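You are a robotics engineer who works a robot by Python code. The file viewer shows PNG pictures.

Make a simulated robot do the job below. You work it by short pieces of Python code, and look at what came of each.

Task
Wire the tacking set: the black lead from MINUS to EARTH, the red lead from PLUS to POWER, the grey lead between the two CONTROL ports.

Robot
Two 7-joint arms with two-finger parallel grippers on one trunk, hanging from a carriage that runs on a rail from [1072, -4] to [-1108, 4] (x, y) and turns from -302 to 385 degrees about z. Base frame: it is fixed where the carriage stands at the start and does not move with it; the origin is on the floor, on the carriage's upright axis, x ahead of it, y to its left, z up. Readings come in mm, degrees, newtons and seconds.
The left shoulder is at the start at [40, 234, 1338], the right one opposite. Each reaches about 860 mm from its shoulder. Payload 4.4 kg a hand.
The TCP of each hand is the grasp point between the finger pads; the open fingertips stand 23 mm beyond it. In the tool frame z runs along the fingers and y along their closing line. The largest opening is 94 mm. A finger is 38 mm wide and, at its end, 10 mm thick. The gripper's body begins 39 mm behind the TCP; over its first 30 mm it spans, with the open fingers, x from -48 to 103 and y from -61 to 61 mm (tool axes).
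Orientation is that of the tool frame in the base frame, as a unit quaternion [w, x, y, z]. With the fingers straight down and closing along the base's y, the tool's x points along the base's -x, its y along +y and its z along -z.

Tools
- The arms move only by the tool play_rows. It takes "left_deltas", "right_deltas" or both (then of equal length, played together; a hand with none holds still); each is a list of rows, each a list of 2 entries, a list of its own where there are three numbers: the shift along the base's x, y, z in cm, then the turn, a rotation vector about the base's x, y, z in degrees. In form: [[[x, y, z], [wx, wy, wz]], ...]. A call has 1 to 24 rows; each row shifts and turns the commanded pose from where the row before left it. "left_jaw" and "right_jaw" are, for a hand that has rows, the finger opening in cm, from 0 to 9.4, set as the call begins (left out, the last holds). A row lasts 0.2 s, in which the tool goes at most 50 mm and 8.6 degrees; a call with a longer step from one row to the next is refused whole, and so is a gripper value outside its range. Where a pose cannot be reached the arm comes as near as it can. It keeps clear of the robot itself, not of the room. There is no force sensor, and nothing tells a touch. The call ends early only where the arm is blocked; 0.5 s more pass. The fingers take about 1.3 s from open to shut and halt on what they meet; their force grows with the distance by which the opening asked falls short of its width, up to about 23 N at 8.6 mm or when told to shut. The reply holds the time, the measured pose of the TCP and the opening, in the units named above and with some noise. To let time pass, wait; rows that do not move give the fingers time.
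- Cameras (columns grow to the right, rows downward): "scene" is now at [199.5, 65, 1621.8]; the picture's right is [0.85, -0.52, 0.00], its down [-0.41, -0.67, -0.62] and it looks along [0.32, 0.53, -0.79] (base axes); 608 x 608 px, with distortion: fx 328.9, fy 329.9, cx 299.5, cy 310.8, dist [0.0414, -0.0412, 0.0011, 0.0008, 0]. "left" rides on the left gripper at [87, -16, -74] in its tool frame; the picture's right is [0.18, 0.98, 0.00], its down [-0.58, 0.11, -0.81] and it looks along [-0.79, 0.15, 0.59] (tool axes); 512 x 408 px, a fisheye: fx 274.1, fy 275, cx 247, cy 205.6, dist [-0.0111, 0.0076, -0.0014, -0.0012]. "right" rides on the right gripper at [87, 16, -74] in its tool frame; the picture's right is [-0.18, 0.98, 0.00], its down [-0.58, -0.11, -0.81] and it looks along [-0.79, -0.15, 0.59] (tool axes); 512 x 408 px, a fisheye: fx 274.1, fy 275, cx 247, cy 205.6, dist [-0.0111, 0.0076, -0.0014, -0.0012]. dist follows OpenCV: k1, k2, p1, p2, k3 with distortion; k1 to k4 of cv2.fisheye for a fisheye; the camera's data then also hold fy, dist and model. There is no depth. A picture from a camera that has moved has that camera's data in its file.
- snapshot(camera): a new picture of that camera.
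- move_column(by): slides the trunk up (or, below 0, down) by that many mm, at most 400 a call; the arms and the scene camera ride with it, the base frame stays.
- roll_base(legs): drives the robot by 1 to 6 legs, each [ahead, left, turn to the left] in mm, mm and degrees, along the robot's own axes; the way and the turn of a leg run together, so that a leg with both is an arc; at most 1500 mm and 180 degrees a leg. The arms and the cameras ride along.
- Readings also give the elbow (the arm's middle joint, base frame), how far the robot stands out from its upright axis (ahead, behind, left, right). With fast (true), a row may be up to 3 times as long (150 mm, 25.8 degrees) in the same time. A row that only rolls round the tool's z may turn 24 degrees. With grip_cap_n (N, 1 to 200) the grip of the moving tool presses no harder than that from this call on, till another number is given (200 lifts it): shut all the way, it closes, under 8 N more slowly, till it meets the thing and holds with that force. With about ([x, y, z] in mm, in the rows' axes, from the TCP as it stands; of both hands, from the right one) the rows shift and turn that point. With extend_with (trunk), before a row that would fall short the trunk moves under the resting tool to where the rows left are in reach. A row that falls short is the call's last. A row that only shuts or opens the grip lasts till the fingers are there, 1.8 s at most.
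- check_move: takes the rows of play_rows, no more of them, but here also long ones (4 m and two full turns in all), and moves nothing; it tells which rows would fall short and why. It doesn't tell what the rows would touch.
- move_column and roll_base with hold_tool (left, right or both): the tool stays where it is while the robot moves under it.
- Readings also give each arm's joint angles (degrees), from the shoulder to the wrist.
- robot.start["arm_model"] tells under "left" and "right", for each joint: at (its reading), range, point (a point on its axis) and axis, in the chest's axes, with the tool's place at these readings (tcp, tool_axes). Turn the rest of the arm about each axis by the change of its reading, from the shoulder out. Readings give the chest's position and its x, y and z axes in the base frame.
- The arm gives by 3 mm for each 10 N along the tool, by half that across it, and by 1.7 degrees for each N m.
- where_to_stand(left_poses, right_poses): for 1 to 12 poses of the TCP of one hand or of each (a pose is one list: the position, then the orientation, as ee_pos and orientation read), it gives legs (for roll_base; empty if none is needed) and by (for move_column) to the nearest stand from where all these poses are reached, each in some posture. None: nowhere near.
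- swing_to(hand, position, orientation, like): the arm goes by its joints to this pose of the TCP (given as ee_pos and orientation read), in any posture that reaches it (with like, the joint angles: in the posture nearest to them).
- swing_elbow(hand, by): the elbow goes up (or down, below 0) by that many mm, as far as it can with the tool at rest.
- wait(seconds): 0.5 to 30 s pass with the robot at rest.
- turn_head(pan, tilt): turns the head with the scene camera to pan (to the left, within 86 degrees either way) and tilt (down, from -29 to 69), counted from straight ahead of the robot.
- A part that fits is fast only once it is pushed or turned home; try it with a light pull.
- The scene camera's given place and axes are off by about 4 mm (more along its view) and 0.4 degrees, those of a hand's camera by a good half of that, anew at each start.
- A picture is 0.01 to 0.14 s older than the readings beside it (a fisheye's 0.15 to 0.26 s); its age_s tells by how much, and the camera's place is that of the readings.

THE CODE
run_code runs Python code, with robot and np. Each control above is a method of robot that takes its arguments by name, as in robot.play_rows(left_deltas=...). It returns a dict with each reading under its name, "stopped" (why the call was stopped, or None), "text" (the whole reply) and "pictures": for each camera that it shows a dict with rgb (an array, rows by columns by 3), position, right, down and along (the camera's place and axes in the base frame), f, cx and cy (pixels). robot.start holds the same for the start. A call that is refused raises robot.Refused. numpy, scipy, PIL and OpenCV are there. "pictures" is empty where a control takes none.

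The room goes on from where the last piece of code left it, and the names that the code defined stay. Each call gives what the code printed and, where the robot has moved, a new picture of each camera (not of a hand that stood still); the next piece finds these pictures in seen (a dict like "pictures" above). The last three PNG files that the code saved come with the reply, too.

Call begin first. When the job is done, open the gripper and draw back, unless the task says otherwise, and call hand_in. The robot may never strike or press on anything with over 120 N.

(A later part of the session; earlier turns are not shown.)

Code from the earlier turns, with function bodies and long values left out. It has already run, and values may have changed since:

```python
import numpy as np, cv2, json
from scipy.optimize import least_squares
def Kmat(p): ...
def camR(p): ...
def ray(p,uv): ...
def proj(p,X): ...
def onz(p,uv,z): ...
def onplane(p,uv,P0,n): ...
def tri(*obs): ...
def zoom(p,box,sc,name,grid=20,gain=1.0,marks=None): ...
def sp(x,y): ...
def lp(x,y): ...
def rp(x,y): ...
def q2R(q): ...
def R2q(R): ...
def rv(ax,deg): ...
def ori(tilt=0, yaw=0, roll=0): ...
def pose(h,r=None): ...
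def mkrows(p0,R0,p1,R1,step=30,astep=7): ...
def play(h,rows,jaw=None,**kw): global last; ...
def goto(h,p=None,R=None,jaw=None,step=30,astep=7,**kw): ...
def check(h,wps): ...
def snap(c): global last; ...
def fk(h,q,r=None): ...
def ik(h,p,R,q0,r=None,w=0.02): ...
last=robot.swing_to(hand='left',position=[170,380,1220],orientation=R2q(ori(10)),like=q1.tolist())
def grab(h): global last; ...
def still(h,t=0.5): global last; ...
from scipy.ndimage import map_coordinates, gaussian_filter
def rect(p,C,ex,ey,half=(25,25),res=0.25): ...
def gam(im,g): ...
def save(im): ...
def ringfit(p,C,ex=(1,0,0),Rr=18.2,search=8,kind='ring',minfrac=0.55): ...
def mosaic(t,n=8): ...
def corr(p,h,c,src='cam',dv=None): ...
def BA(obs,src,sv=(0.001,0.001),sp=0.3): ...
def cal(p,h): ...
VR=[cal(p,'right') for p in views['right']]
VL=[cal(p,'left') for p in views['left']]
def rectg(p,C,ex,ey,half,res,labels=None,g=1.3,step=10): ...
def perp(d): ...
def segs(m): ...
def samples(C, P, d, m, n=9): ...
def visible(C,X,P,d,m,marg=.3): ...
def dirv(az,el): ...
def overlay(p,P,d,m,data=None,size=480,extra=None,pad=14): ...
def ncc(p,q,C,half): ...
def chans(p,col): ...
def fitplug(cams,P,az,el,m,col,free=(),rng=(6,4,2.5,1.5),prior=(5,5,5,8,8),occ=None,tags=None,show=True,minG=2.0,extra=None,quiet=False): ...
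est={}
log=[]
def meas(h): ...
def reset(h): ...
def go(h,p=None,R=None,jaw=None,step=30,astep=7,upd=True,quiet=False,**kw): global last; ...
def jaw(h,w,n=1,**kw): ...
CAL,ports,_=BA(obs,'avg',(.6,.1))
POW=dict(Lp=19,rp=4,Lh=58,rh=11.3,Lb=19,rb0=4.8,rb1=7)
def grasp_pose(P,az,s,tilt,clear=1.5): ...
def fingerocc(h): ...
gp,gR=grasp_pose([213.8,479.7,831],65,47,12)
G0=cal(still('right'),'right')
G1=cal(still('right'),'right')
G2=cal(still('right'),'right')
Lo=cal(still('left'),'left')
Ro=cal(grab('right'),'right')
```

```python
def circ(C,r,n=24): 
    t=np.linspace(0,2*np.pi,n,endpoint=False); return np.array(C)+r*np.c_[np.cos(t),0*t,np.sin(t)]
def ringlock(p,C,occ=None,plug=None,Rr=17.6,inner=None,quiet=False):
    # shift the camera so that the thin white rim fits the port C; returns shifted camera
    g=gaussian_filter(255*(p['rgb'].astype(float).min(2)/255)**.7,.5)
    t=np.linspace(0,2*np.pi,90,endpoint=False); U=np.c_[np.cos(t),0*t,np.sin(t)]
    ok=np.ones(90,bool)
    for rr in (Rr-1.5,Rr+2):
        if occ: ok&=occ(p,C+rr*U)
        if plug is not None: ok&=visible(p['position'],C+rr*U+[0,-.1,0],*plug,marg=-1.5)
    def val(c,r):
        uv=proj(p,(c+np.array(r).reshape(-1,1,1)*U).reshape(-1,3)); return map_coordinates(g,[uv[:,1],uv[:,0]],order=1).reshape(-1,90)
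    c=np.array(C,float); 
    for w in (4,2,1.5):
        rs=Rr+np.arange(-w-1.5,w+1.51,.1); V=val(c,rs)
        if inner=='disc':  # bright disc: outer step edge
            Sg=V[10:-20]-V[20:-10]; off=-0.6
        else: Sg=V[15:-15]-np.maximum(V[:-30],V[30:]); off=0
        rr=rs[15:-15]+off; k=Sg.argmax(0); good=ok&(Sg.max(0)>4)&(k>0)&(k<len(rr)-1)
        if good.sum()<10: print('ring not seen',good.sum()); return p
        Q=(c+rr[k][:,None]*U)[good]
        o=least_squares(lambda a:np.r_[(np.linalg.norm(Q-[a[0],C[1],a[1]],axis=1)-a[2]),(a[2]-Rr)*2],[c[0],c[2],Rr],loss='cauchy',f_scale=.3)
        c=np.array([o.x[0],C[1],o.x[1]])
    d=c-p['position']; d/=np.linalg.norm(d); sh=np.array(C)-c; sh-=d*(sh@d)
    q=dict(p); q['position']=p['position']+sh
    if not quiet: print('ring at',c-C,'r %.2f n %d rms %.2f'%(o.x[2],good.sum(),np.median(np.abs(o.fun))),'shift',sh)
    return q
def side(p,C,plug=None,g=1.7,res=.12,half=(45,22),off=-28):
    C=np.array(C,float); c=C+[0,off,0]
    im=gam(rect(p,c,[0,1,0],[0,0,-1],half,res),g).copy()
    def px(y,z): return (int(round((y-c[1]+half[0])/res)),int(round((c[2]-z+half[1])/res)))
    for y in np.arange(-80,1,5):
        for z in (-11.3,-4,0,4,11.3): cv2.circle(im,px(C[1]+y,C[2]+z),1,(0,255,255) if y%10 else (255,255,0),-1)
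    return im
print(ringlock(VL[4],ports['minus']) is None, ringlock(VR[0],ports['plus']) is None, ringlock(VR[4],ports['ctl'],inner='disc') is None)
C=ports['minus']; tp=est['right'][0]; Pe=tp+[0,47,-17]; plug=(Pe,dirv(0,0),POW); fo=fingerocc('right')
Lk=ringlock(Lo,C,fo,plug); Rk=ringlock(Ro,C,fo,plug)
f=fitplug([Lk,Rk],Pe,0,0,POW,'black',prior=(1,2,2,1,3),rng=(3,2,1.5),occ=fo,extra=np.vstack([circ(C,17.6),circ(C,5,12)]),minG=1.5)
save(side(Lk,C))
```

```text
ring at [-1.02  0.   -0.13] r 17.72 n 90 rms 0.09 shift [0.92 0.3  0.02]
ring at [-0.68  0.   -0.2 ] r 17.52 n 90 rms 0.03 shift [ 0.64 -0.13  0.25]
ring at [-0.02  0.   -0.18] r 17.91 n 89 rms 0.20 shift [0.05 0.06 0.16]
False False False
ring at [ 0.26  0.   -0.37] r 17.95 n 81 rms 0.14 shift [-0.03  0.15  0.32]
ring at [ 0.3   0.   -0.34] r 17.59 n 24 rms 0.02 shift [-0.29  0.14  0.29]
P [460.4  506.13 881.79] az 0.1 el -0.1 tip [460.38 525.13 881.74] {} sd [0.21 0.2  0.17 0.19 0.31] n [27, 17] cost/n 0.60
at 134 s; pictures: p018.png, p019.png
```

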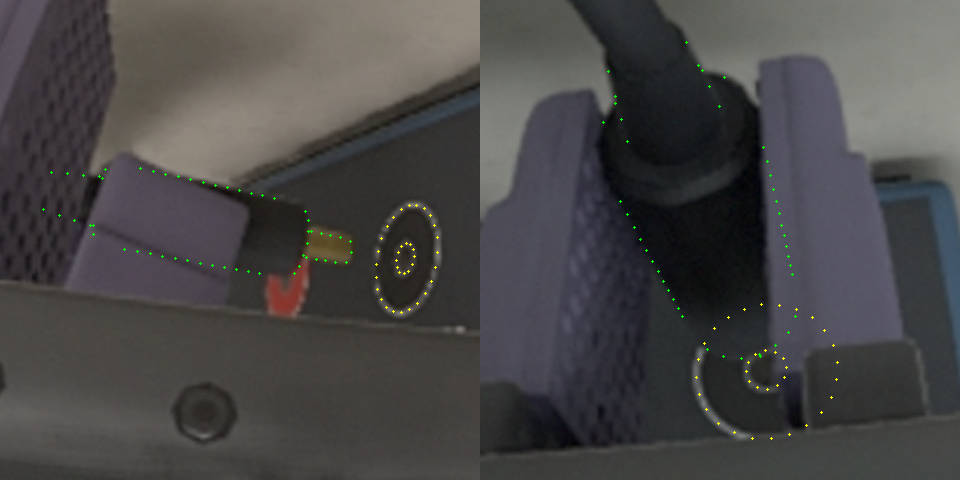

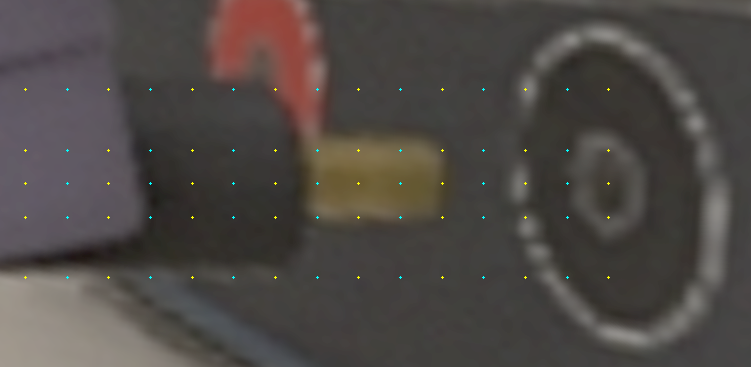

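```python
def rel(h,d,R=None,step=4,**kw): return go(h,est[h][0]+np.array(d,float),R,step=step,upd=False,**kw)
def look(C,Pe,m,col,wk='right',ob='left',el=0,inner=None,tags=None,rng=(3,2,1.5),prior=(1,2,2,1,3),az=0):
    global Lk,Rk
    Lo=cal(still(ob),ob); Ro=cal(grab(wk),wk); fo=fingerocc(wk); plug=(Pe,dirv(az,el),m)
    Lk=ringlock(Lo,C,fo,plug,inner=inner); Rk=ringlock(Ro,C,fo,plug,inner=inner)
    f=fitplug([Lk,Rk],Pe,az,el,m,col,prior=prior,rng=rng,occ=lambda p,X:fo(p,X)&(X[:,1]<C[1]-.5),minG=1.5,show=False,tags=tags)
    d=dirv(f[1],f[2]); ex=np.vstack([circ(C,17.6),circ(C,5,12)])
    a=np.hstack([overlay(p,f[0],d,m,extra=ex) for p in (Lk,Rk)]); b=side(Lk,C)
    b=np.pad(b,((0,0),(0,a.shape[1]-b.shape[1]),(0,0))); save(np.vstack([a,b]))
    print('tip - port',f[0]+m['Lp']*d-C,' face - port',f[0]-C)
    return f
rel('right',[0,18,-1.1])
f=look(C,f[0]+[0,18,-1.1],POW,'black')
```

```text
right [460.32 478.07 896.44] cam-err [-0.53  1.15 -0.14] tcp-err [-0.42  0.93  1.26] rot [-0.03  0.02 -0.19] jaw 22.6 J [66.0, 14.8, -104.9, 88.8, -126.9, 68.4, -94.4]
ring at [ 0.28  0.   -0.38] r 17.94 n 76 rms 0.14 shift [-0.04  0.16  0.32]
ring at [0.29 0.   1.26] r 17.60 n 24 rms 0.02 shift [-0.34 -0.41 -1.09]
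P [460.36 524.76 880.75] az 0.1 el 0.1 tip [460.31 543.76 880.79] {} sd [0.22 0.28 0.15 0.19 0.17] n [25, 16] cost/n 0.48
tip - port [-0.1  -3.78  0.4 ]  face - port [ -0.05 -22.78   0.35]
at 136 s; pictures: scene, right, p020.png
```

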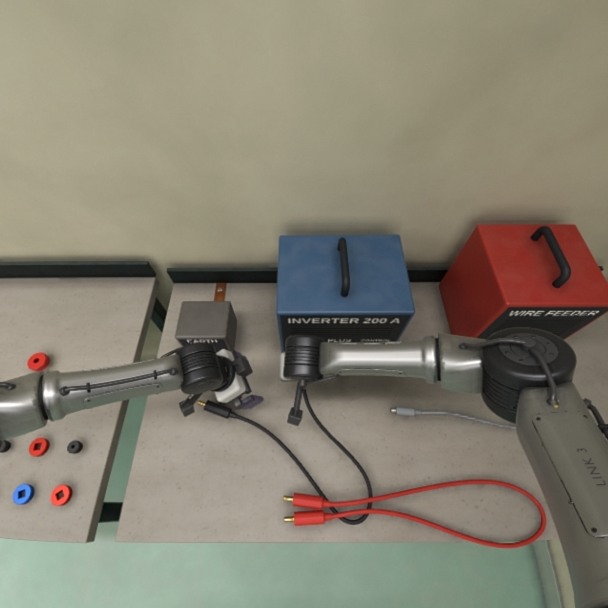

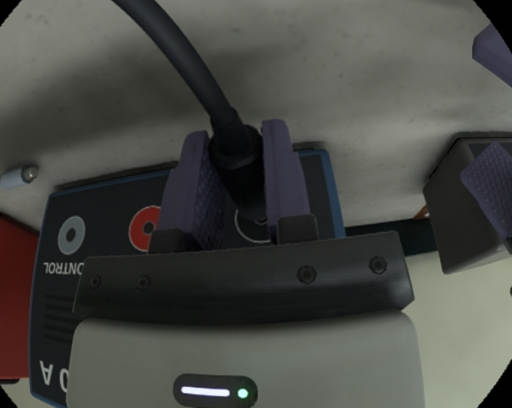

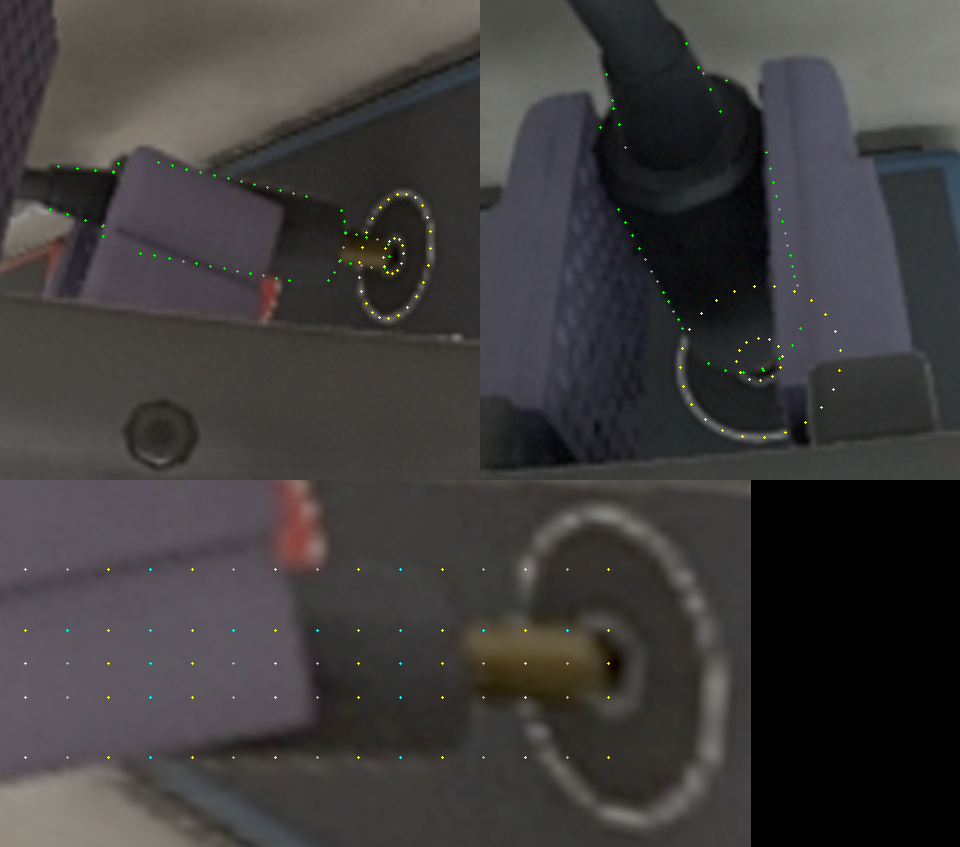

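```python
rel('right',[0,10,-0.3],step=2.5)
f=look(C,f[0]+[0,10,-.3],POW,'black')
```

```text
right [460.32 488.07 896.14] cam-err [-0.   -4.22 -0.12] tcp-err [-0.82 -3.67  0.66] rot [-0.08 -0.   -0.25] jaw 22.6 J [66.3, 14.4, -104.7, 87.5, -126.2, 68.2, -95.3]
ring at [-0.76  0.   -0.01] r 17.86 n 68 rms 0.12 shift [ 0.26 -0.34  0.12]
ring at [0.3  0.   0.87] r 17.61 n 18 rms 0.05 shift [-0.33 -0.28 -0.76]
P [460.26 530.46 881.05] az -0.2 el -0.1 tip [460.31 549.46 881.02] {} sd [0.23 0.35 0.22 0.22 0.22] n [19, 11] cost/n 0.80
tip - port [-0.1   1.92  0.63]  face - port [ -0.15 -17.08   0.65]
at 138 s; pictures: scene, right, p021.png
```

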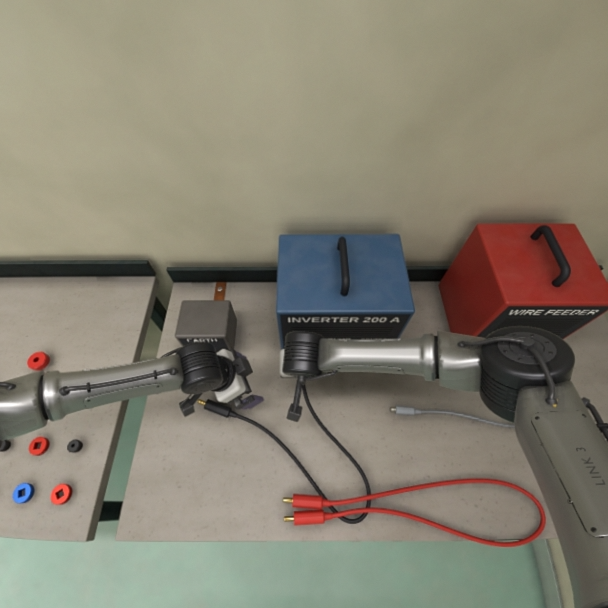

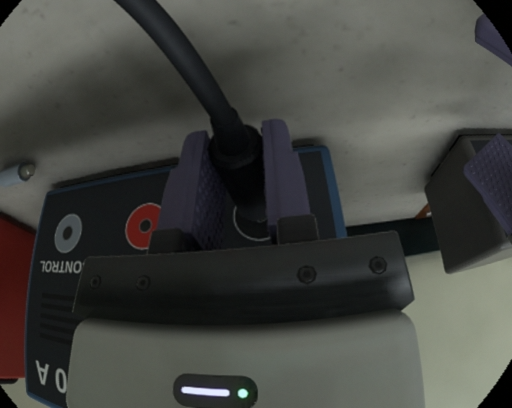

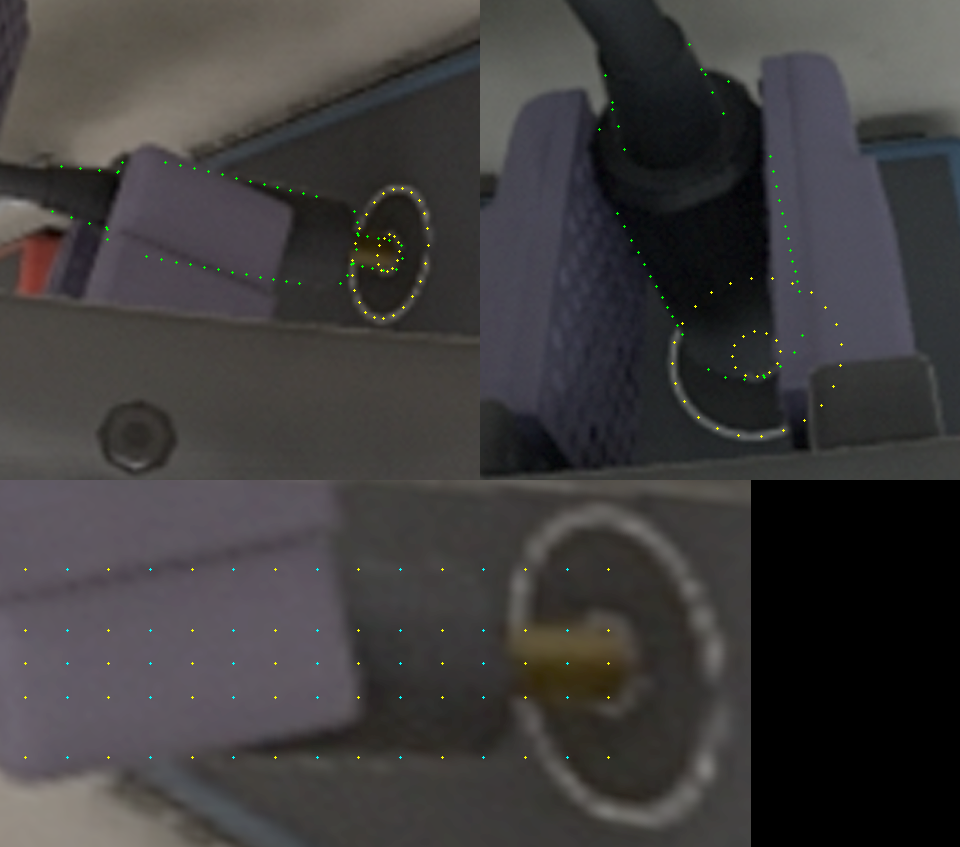

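```python
print(last['chest position'])
Rprev=Rk
rel('right',[0,3,-0.3],step=1.5)
print(last['chest position'])
f=look(C,f[0]+[0,1.5,-.3],POW,'black')
```

```text
[450.4, -2.7, 1337.1]
right [460.32 491.07 895.84] cam-err [0.26 0.68 0.36] tcp-err [-0.02  0.73  0.26] rot [ 0.19 -0.02 -0.1 ] jaw 22.6 J [66.3, 14.2, -104.6, 86.4, -126.1, 67.7, -96.2]
[450.2, -2.1, 1336.5]
ring at [-0.19  0.   -1.18] r 17.96 n 68 rms 0.07 shift [0.24 0.04 1.17]
ring at [0.73 0.   0.63] r 17.61 n 17 rms 0.04 shift [-0.75 -0.16 -0.56]
P [460.53 532.87 880.78] az -0.4 el 0.1 tip [460.67 551.86 880.83] {} sd [0.25 0.57 0.34 0.23 0.32] n [11, 12] cost/n 0.56
tip - port [0.27 4.33 0.43]  face - port [  0.12 -14.67   0.39]
at 139 s; pictures: scene, right, p022.png
```

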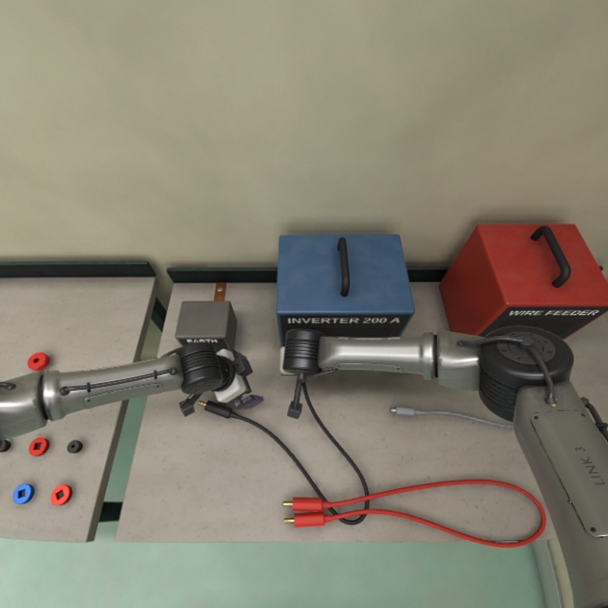

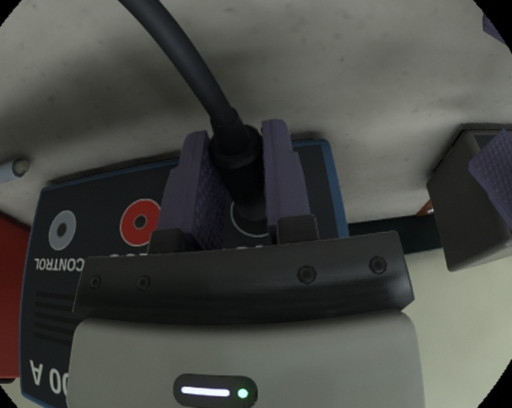

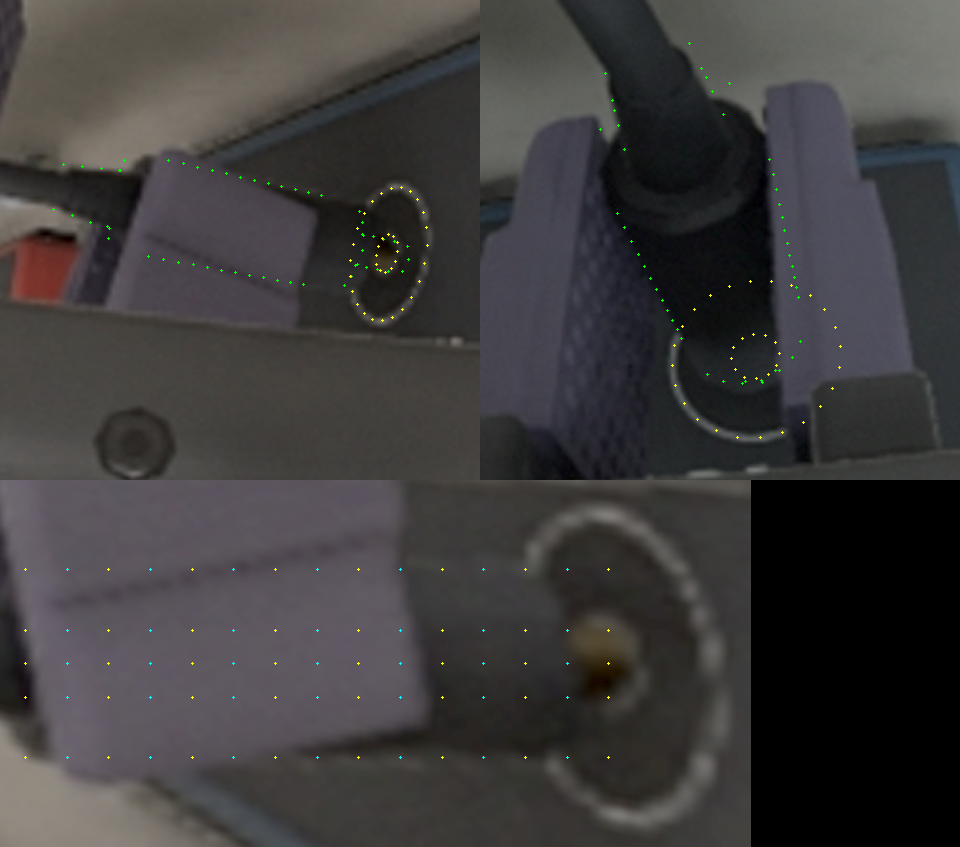

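```python
rel('right',[0,7,0],step=2)
Pe=est['right'][0]+[0,46.7,-15.5]
f=look(C,Pe,POW,'black')
```

```text
right [460.32 498.07 895.84] cam-err [-0.64 -3.56  0.25] tcp-err [-1.42 -1.57  0.46] rot [ 0.13  0.01 -0.06] jaw 22.6 J [66.5, 13.9, -104.4, 85.4, -125.5, 67.4, -96.9]
ring at [-0.32  0.   -0.22] r 17.83 n 62 rms 0.14 shift [ 0.14 -0.12  0.26]
ring at [-0.25  0.    0.44] r 17.59 n 14 rms 0.07 shift [ 0.23 -0.19 -0.35]
P [460.29 541.45 880.41] az -0.0 el -0.4 tip [460.29 560.45 880.27] {} sd [0.46 0.39 0.97 0.39 0.83] n [15, 22] cost/n 0.43
tip - port [-0.11 12.91 -0.12]  face - port [-0.12 -6.09  0.02]
at 141 s; pictures: scene, right, p023.png
```

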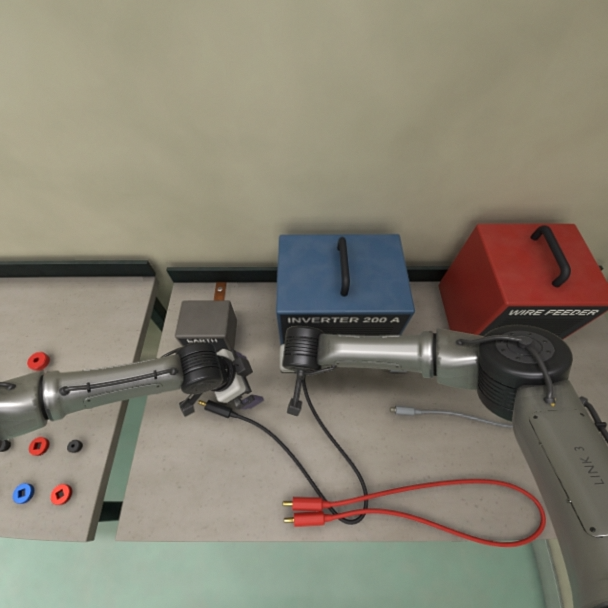

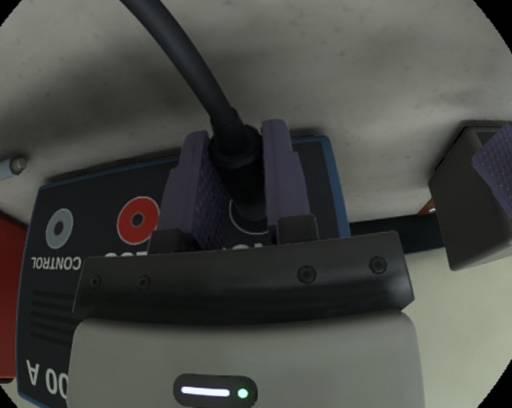

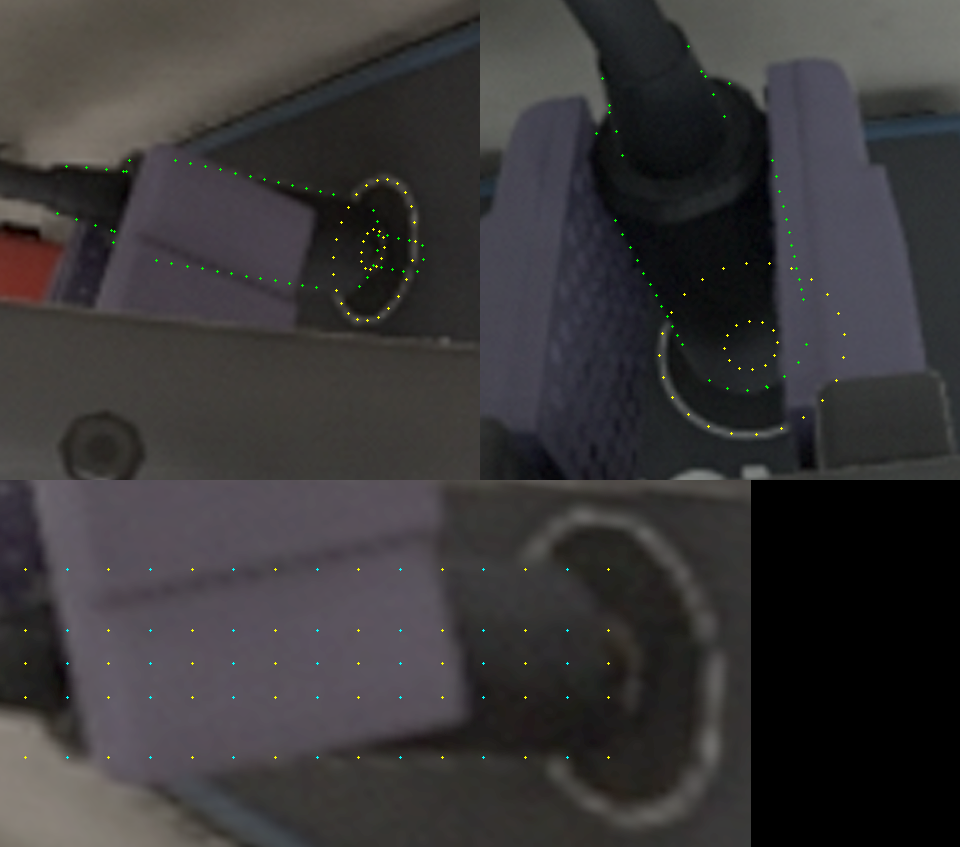

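```python
rel('right',[0,6,0],step=2)
f=look(C,f[0]+[0,4.5,0],POW,'black')
```

```text
right [460.32 504.07 895.84] cam-err [ 0.45 -7.58  0.64] tcp-err [-1.12 -7.27  1.06] rot [ 0.   -0.04 -0.03] jaw 22.6 J [66.6, 13.8, -104.3, 84.8, -125.1, 67.2, -97.5]
ring at [-0.21  0.   -0.85] r 17.99 n 56 rms 0.09 shift [ 0.2  -0.01  0.85]
ring at [0.2  0.   0.66] r 17.60 n 14 rms 0.05 shift [-0.22 -0.23 -0.56]
P [459.98 546.2  881.98] az 0.9 el 1.2 tip [459.69 565.19 882.36] {} sd [0.41 0.68 0.67 0.4  0.58] n [13, 17] cost/n 0.54
tip - port [-0.72 17.65  1.96]  face - port [-0.43 -1.34  1.58]
at 142 s; pictures: scene, p024.png
```

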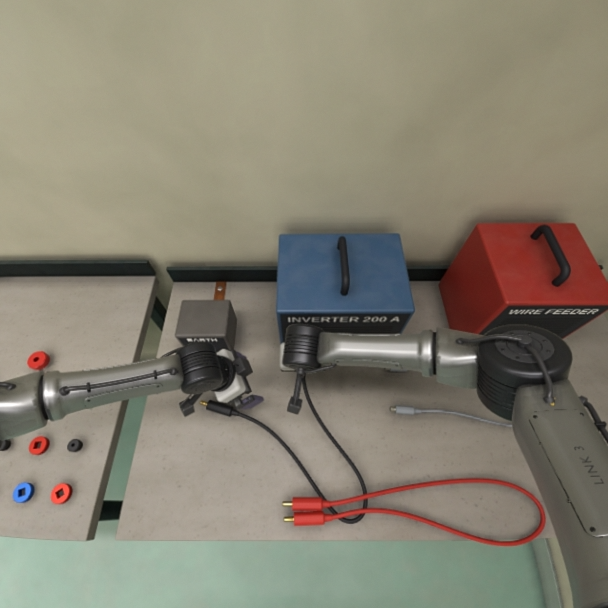

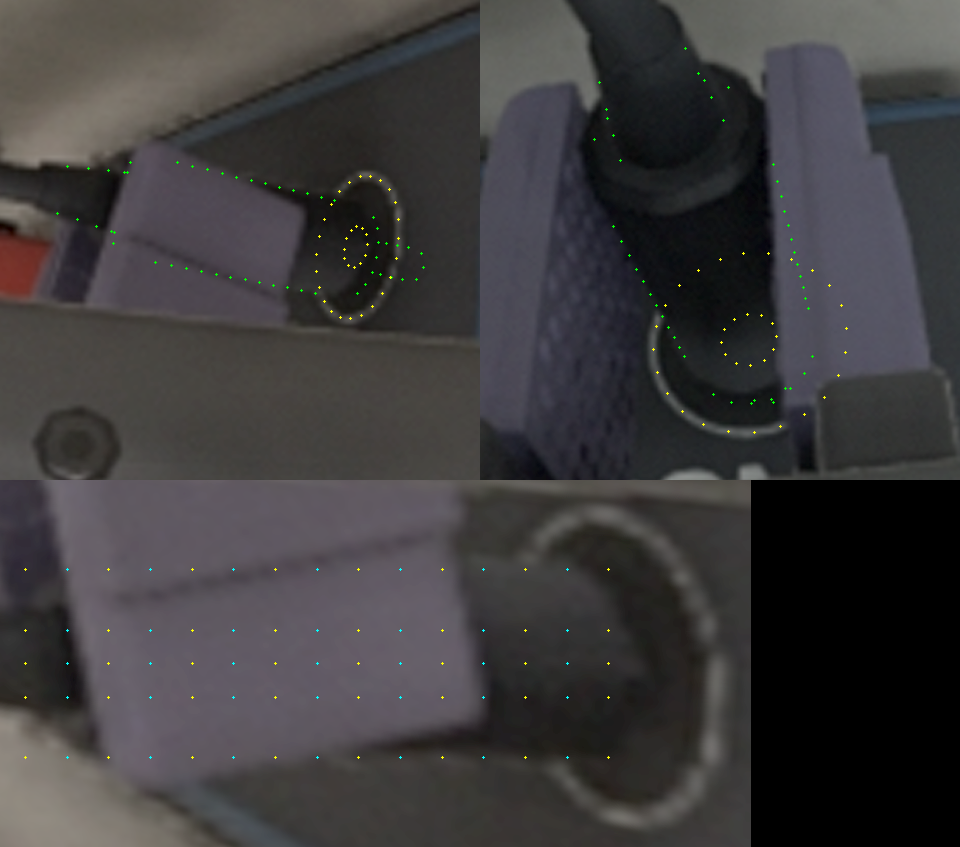

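```python
rel('right',[0,-6.5,0],step=3)
go('left',[335,478,905],ori(22,-92),jaw=7.0)
Lo=cal(still('left'),'left')
fo=fingerocc('right'); plug=(C+[0,-3,0],dirv(0,0),POW)
Lk=ringlock(Lo,C,fo,plug); print(Lk['position'])
save(side(Lk,C,res=.08,g=2))
```

```text
right [460.32 497.57 895.84] cam-err [ 0.44 -1.04  0.51] tcp-err [-1.02 -0.67  1.06] rot [ 0.04 -0.03 -0.03] jaw 22.6 J [66.5, 13.9, -104.4, 85.1, -125.3, 67.3, -97.3]
left [335. 478. 905.] cam-err [ 0.35 -0.46 -0.81] tcp-err [ 0.4 -0.2 -1.5] rot [ 0.07 -0.21  0.26] jaw 70.1 J [65.6, 36.0, -102.2, 93.2, 80.5, -46.6, -34.7]
ring at [-0.29  0.   -0.42] r 17.88 n 39 rms 0.17 shift [ 0.14 -0.06  0.46]
[229.17 463.25 939.1 ]
at 145 s; pictures: scene, left, p025.png
```

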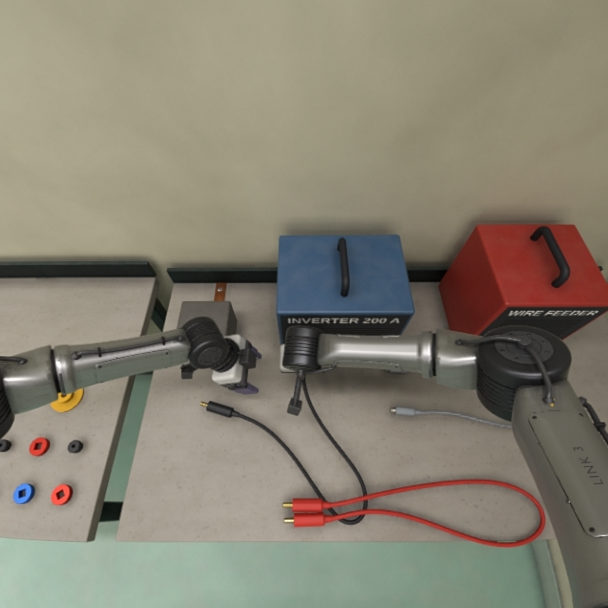

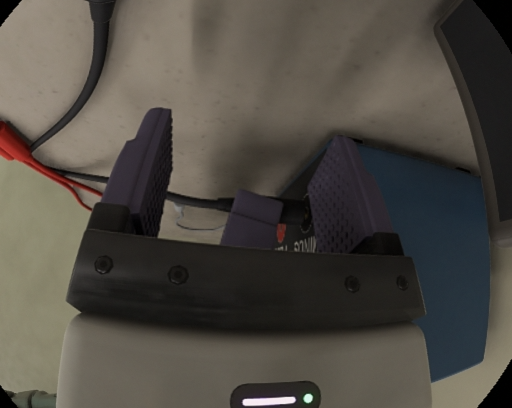

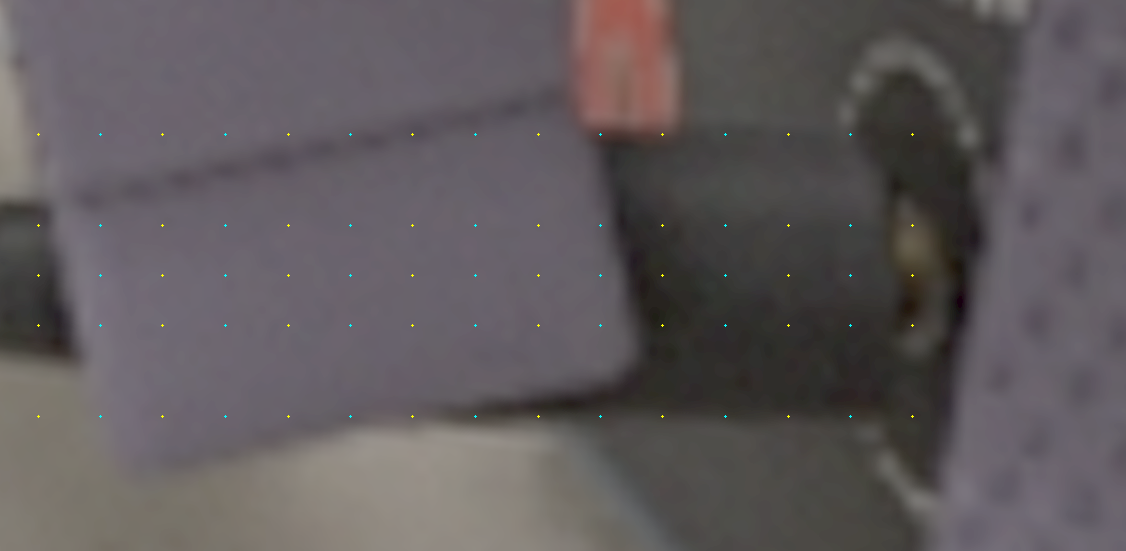

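```python
jaw('left',9.4)
def act(h):
    a,b,_,_=meas(h); return .6*a+.4*b
def pushlog(h,ob,C,steps,m,inner=None,maxlag=13,g=2):
    global Lk
    tiles=[]
    for dy in steps:
        rel(h,[0,dy,0],step=2,quiet=True); a=.6*log[-1][2]+.4*log[-1][3]
        Lo=cal(still(ob),ob); Lk=ringlock(Lo,C,fingerocc(h),(C+[0,-3,0],dirv(0,0),m),inner=inner,quiet=True)
        lag=est[h][0]-a
        print('cmd y %.1f'%est[h][0][1],'act',a,'lag',lag,'chest',last['chest position'],'jaw',last[h+'_grip_width'],'ringshift',Lk['position']-Lo['position'])
        t=side(Lk,C,res=.1,half=(26,19),off=-17,g=g); cv2.putText(t,'%.1f'%est[h][0][1],(5,20),0,.6,(255,255,255)); tiles.append(t)
        if lag[1]>maxlag: break
    save(mosaic(tiles,min(3,len(tiles))))
pushlog('right','left',C,[0.01,5,2.5,2],POW)
```

```text
left jaw 93.9
cmd y 497.6 act [458.95 496.75 896.58] lag [ 1.38  0.83 -0.75] chest [450.1, -1.9, 1338.2] jaw 22.6 ringshift [ 0.19 -0.21  0.45]
cmd y 502.6 act [458.78 496.77 896.65] lag [ 1.54  5.81 -0.81] chest [451.4, -3.6, 1337.8] jaw 22.6 ringshift [ 0.4  -0.55  0.8 ]
cmd y 505.1 act [459.12 497.26 896.81] lag [ 1.21  7.81 -0.97] chest [450.4, -3.6, 1337.6] jaw 22.6 ringshift [ 0.37 -0.93  0.1 ]
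cmd y 507.1 act [459.66 501.48 896.85] lag [ 0.67  5.6  -1.02] chest [450.7, -3.3, 1337.3] jaw 22.6 ringshift [ 0.53 -0.75  1.02]
at 151 s; pictures: scene, right, left, p026.png
```

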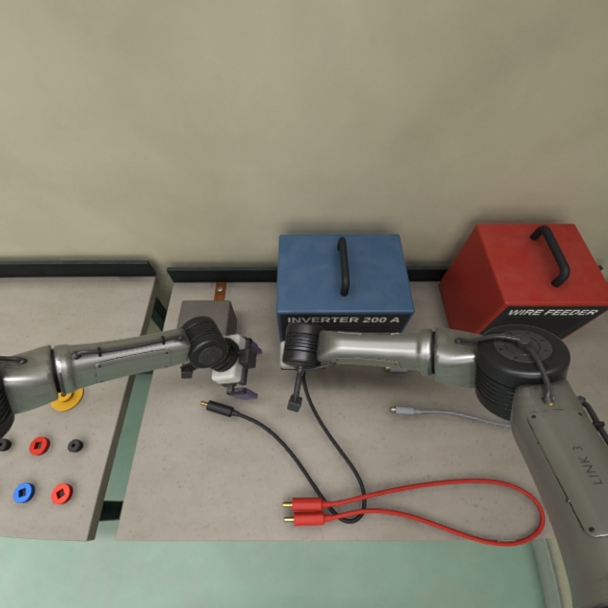

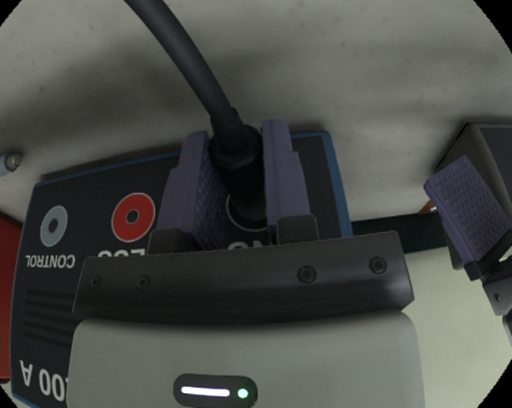

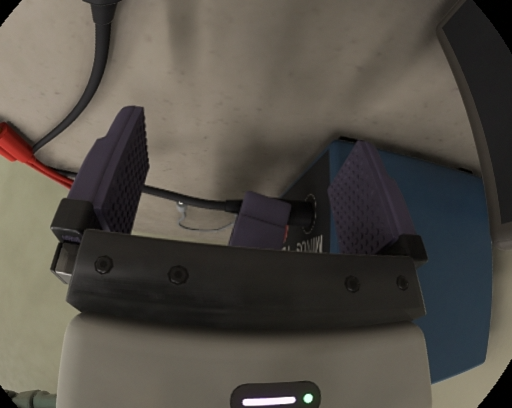

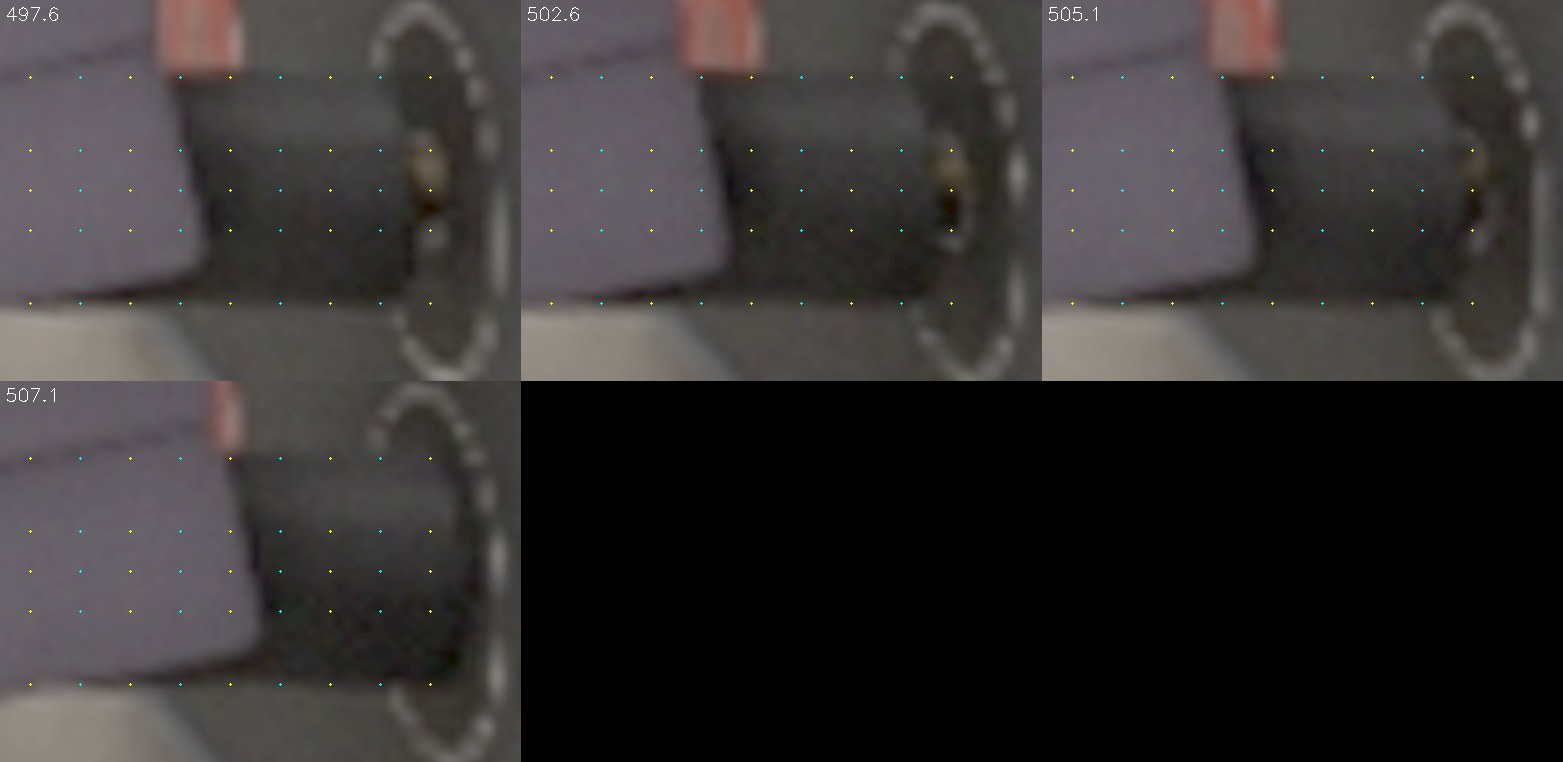

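```python
pushlog('right','left',C,[2,-7.5,-2.5,2.5],POW)
```

```text
cmd y 509.1 act [459.62 501.51 896.84] lag [ 0.71  7.57 -1.  ] chest [450.8, -3.7, 1337.3] jaw 22.6 ringshift [ 0.37 -0.38  0.9 ]
cmd y 501.6 act [459.51 501.21 895.65] lag [0.81 0.36 0.18] chest [450.6, -2.0, 1337.8] jaw 22.6 ringshift [ 0.21 -0.28  0.45]
cmd y 499.1 act [459.65 501.04 896.42] lag [ 0.68 -1.96 -0.58] chest [450.0, -1.3, 1337.2] jaw 22.6 ringshift [ 0.61 -1.09  0.89]
cmd y 501.6 act [459.66 500.99 896.42] lag [ 0.67  0.59 -0.58] chest [450.1, -1.7, 1337.3] jaw 22.6 ringshift [ 0.74 -1.25  1.13]
at 155 s; pictures: scene, p027.png
```

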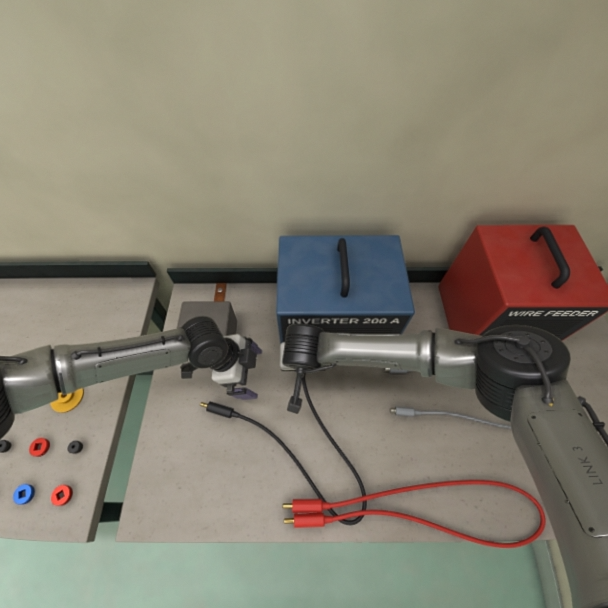

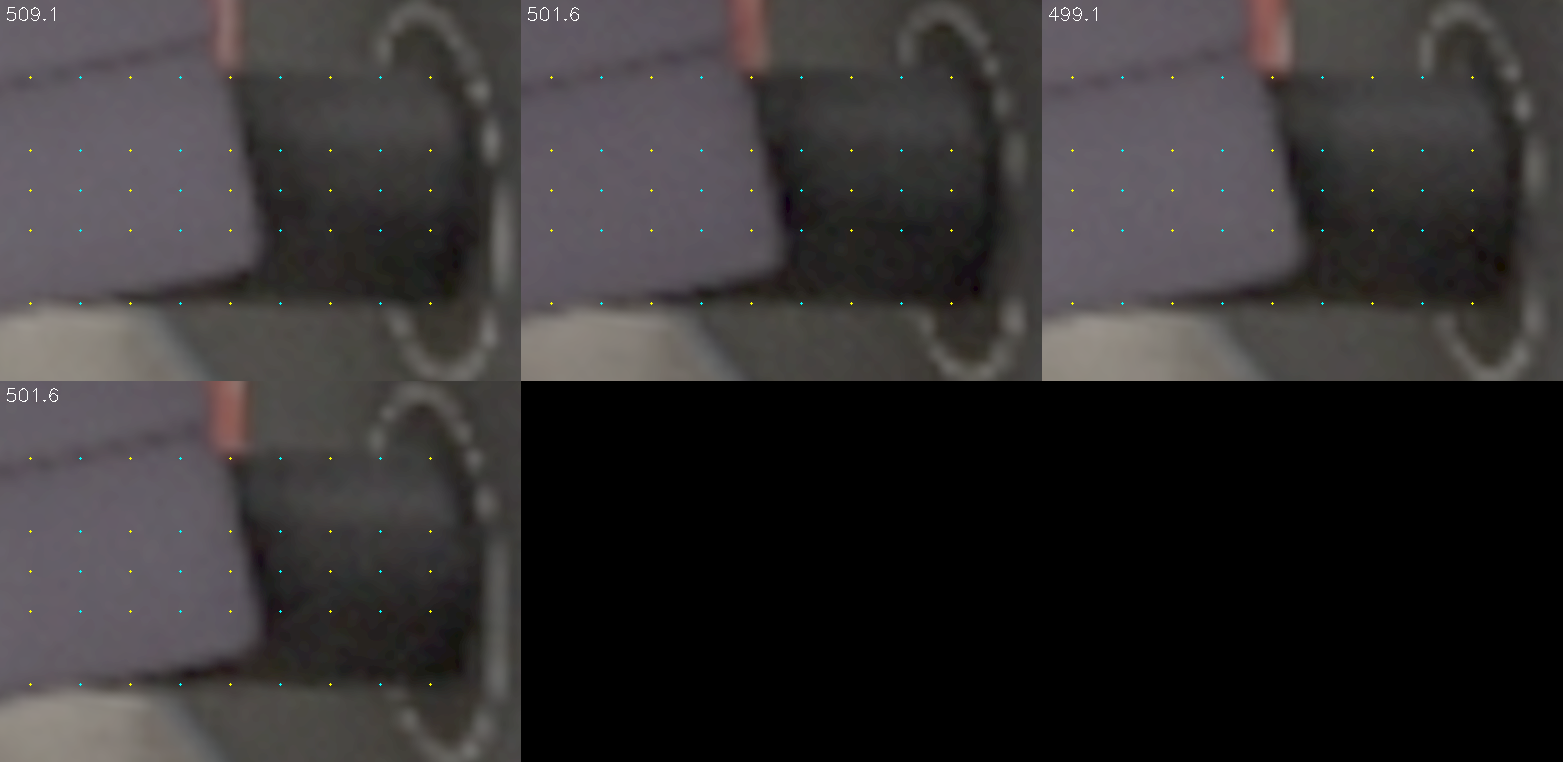

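```python
jaw('right',3.6)
rel('right',[0,-8,40],step=10)
Lo=cal(still('left'),'left'); Lk=ringlock(Lo,C,None,(C,dirv(0,0),POW)); save(side(Lk,C,res=.1,half=(50,22),off=-35,g=2))
go('right',[500,430,1000],ori(12,0))
go('left',[300,440,980],ori(15,-70))
go('left',[150,380,1000],ori(10,-50))
B0=cal(still('left'),'left'); Sc=grab('scene')
save(np.hstack([rectg(p,[250,400,831],[1,0,0],[0,-1,0],(80,60),.25) for p in (B0,Sc)]))
```

```text
right jaw 35.9
right [460.32 493.58 935.84] cam-err [-1.41  1.16 -0.33] tcp-err [-0.72  1.72 -0.54] rot [-0.32 -0.02 -0.18] jaw 35.9 J [69.6, 15.4, -103.1, 90.3, -122.9, 70.8, -96.1]
ring at [-3.71  0.   -0.57] r 17.75 n 55 rms 0.15 shift [ 0.72 -1.07  1.34]
right [ 500.  430. 1000.] cam-err [-0.99 -1.79 -0.64] tcp-err [-1.  -0.4 -0.6] rot [-0.17  0.18 -0.05] jaw 35.9 J [74.1, 24.9, -102.5, 112.5, -123.1, 78.7, -86.5]
left [300. 440. 980.] cam-err [0.17 0.53 0.2 ] tcp-err [-0.7 -0.8 -2. ] rot [ 0.18 -0.    0.03] jaw 93.9 J [72.3, 45.2, -102.4, 113.8, 66.4, -58.0, 4.2]
left [ 150.  380. 1000.] cam-err [ 0.17 -0.39 -0.39] tcp-err [ 1.7 -0.6 -0.4] rot [-0.15  0.03  0.15] jaw 93.9 J [72.2, 69.2, -103.0, 125.5, 64.4, -60.6, 12.6]
at 163 s; pictures: scene, right, left, p028.png, p029.png
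```

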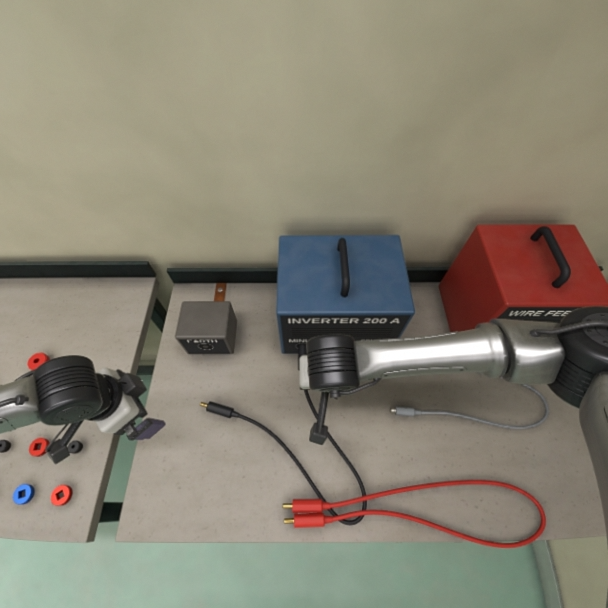

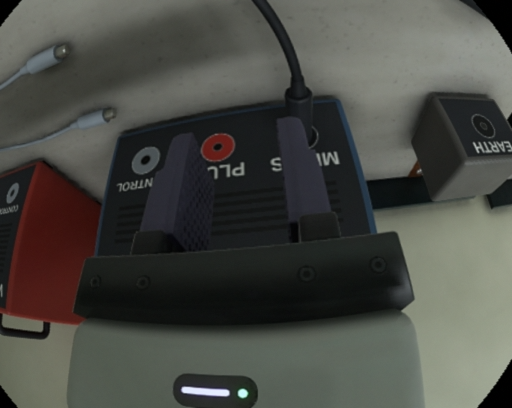

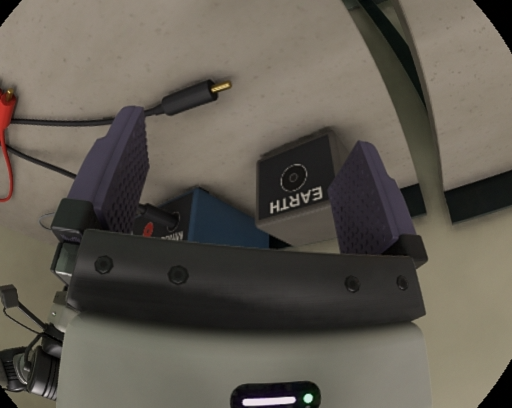

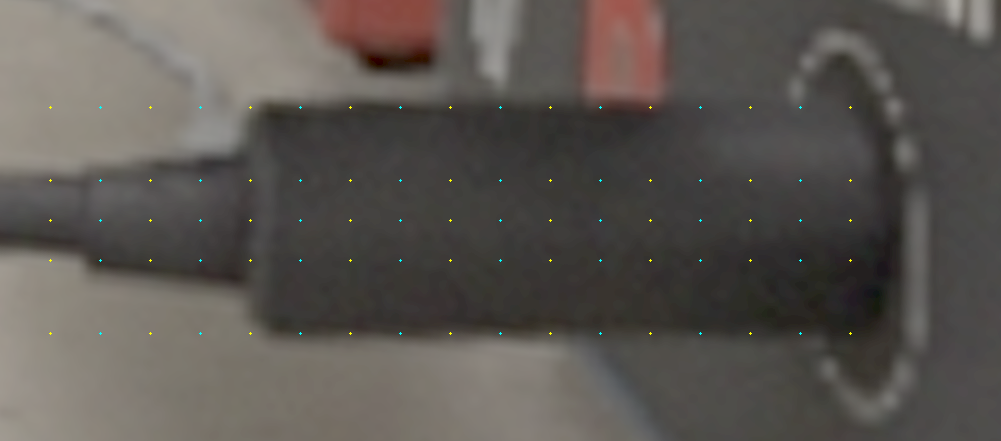

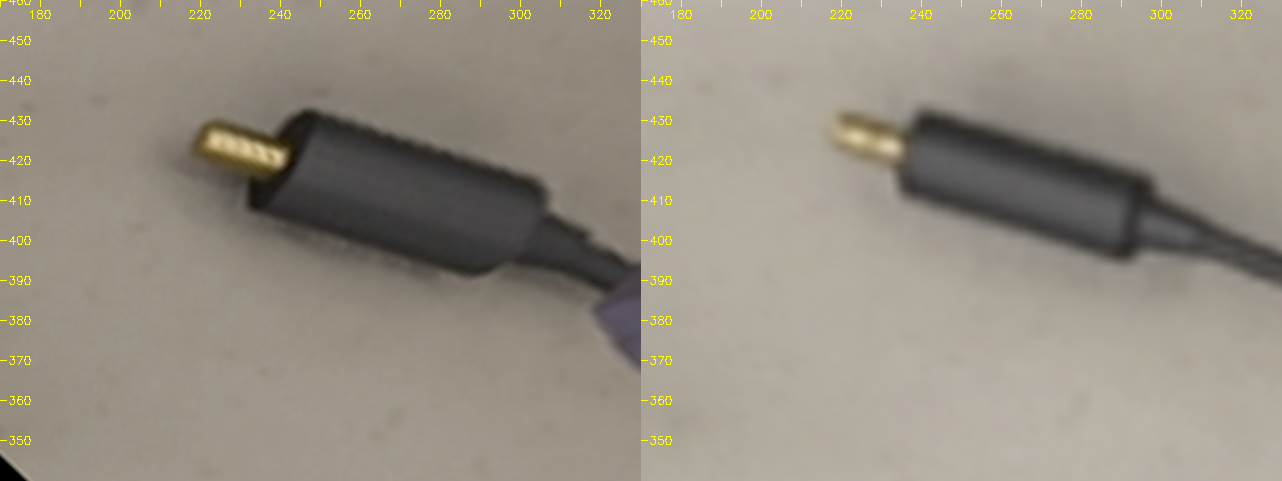

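```python
POW=dict(Lp=18,rp=4,Lh=59,rh=11.3,Lb=17.5,rb0=4.8,rb1=7)
b=fitplug([B0],[240,420,831],73,0,POW,'black',prior=(5,5,.3,8,.3),rng=(4,2.5,1.5),show=False)
gp,gR=grasp_pose(b[0],b[1],47,12); print(gp)
go('right',[600,420,1020],ori(12,20))
check('left',[([250,400,960],ori(12,20)),(gp+[0,0,70],gR),(gp,gR),([225.4,470,897],ori(12,0)),([225.4,505,897],ori(12,0))])
```

```text
P [239.03 420.01 831.17] az 72.6 el -0.2 tip [221.85 425.4  831.12] {} sd [0.3  0.2  0.29 0.28 0.29] n [51] cost/n 0.55
[283.87 405.95 847.95]
right [ 600.  420. 1020.] cam-err [-0.97  1.45 -1.35] tcp-err [-0.7  2.2  1.2] rot [-0.08 -0.31  0.19] jaw 35.9 J [78.8, 42.4, -105.5, 122.4, -121.2, 70.6, -113.5]
every row is in reach
at 164 s; pictures: scene, right
```

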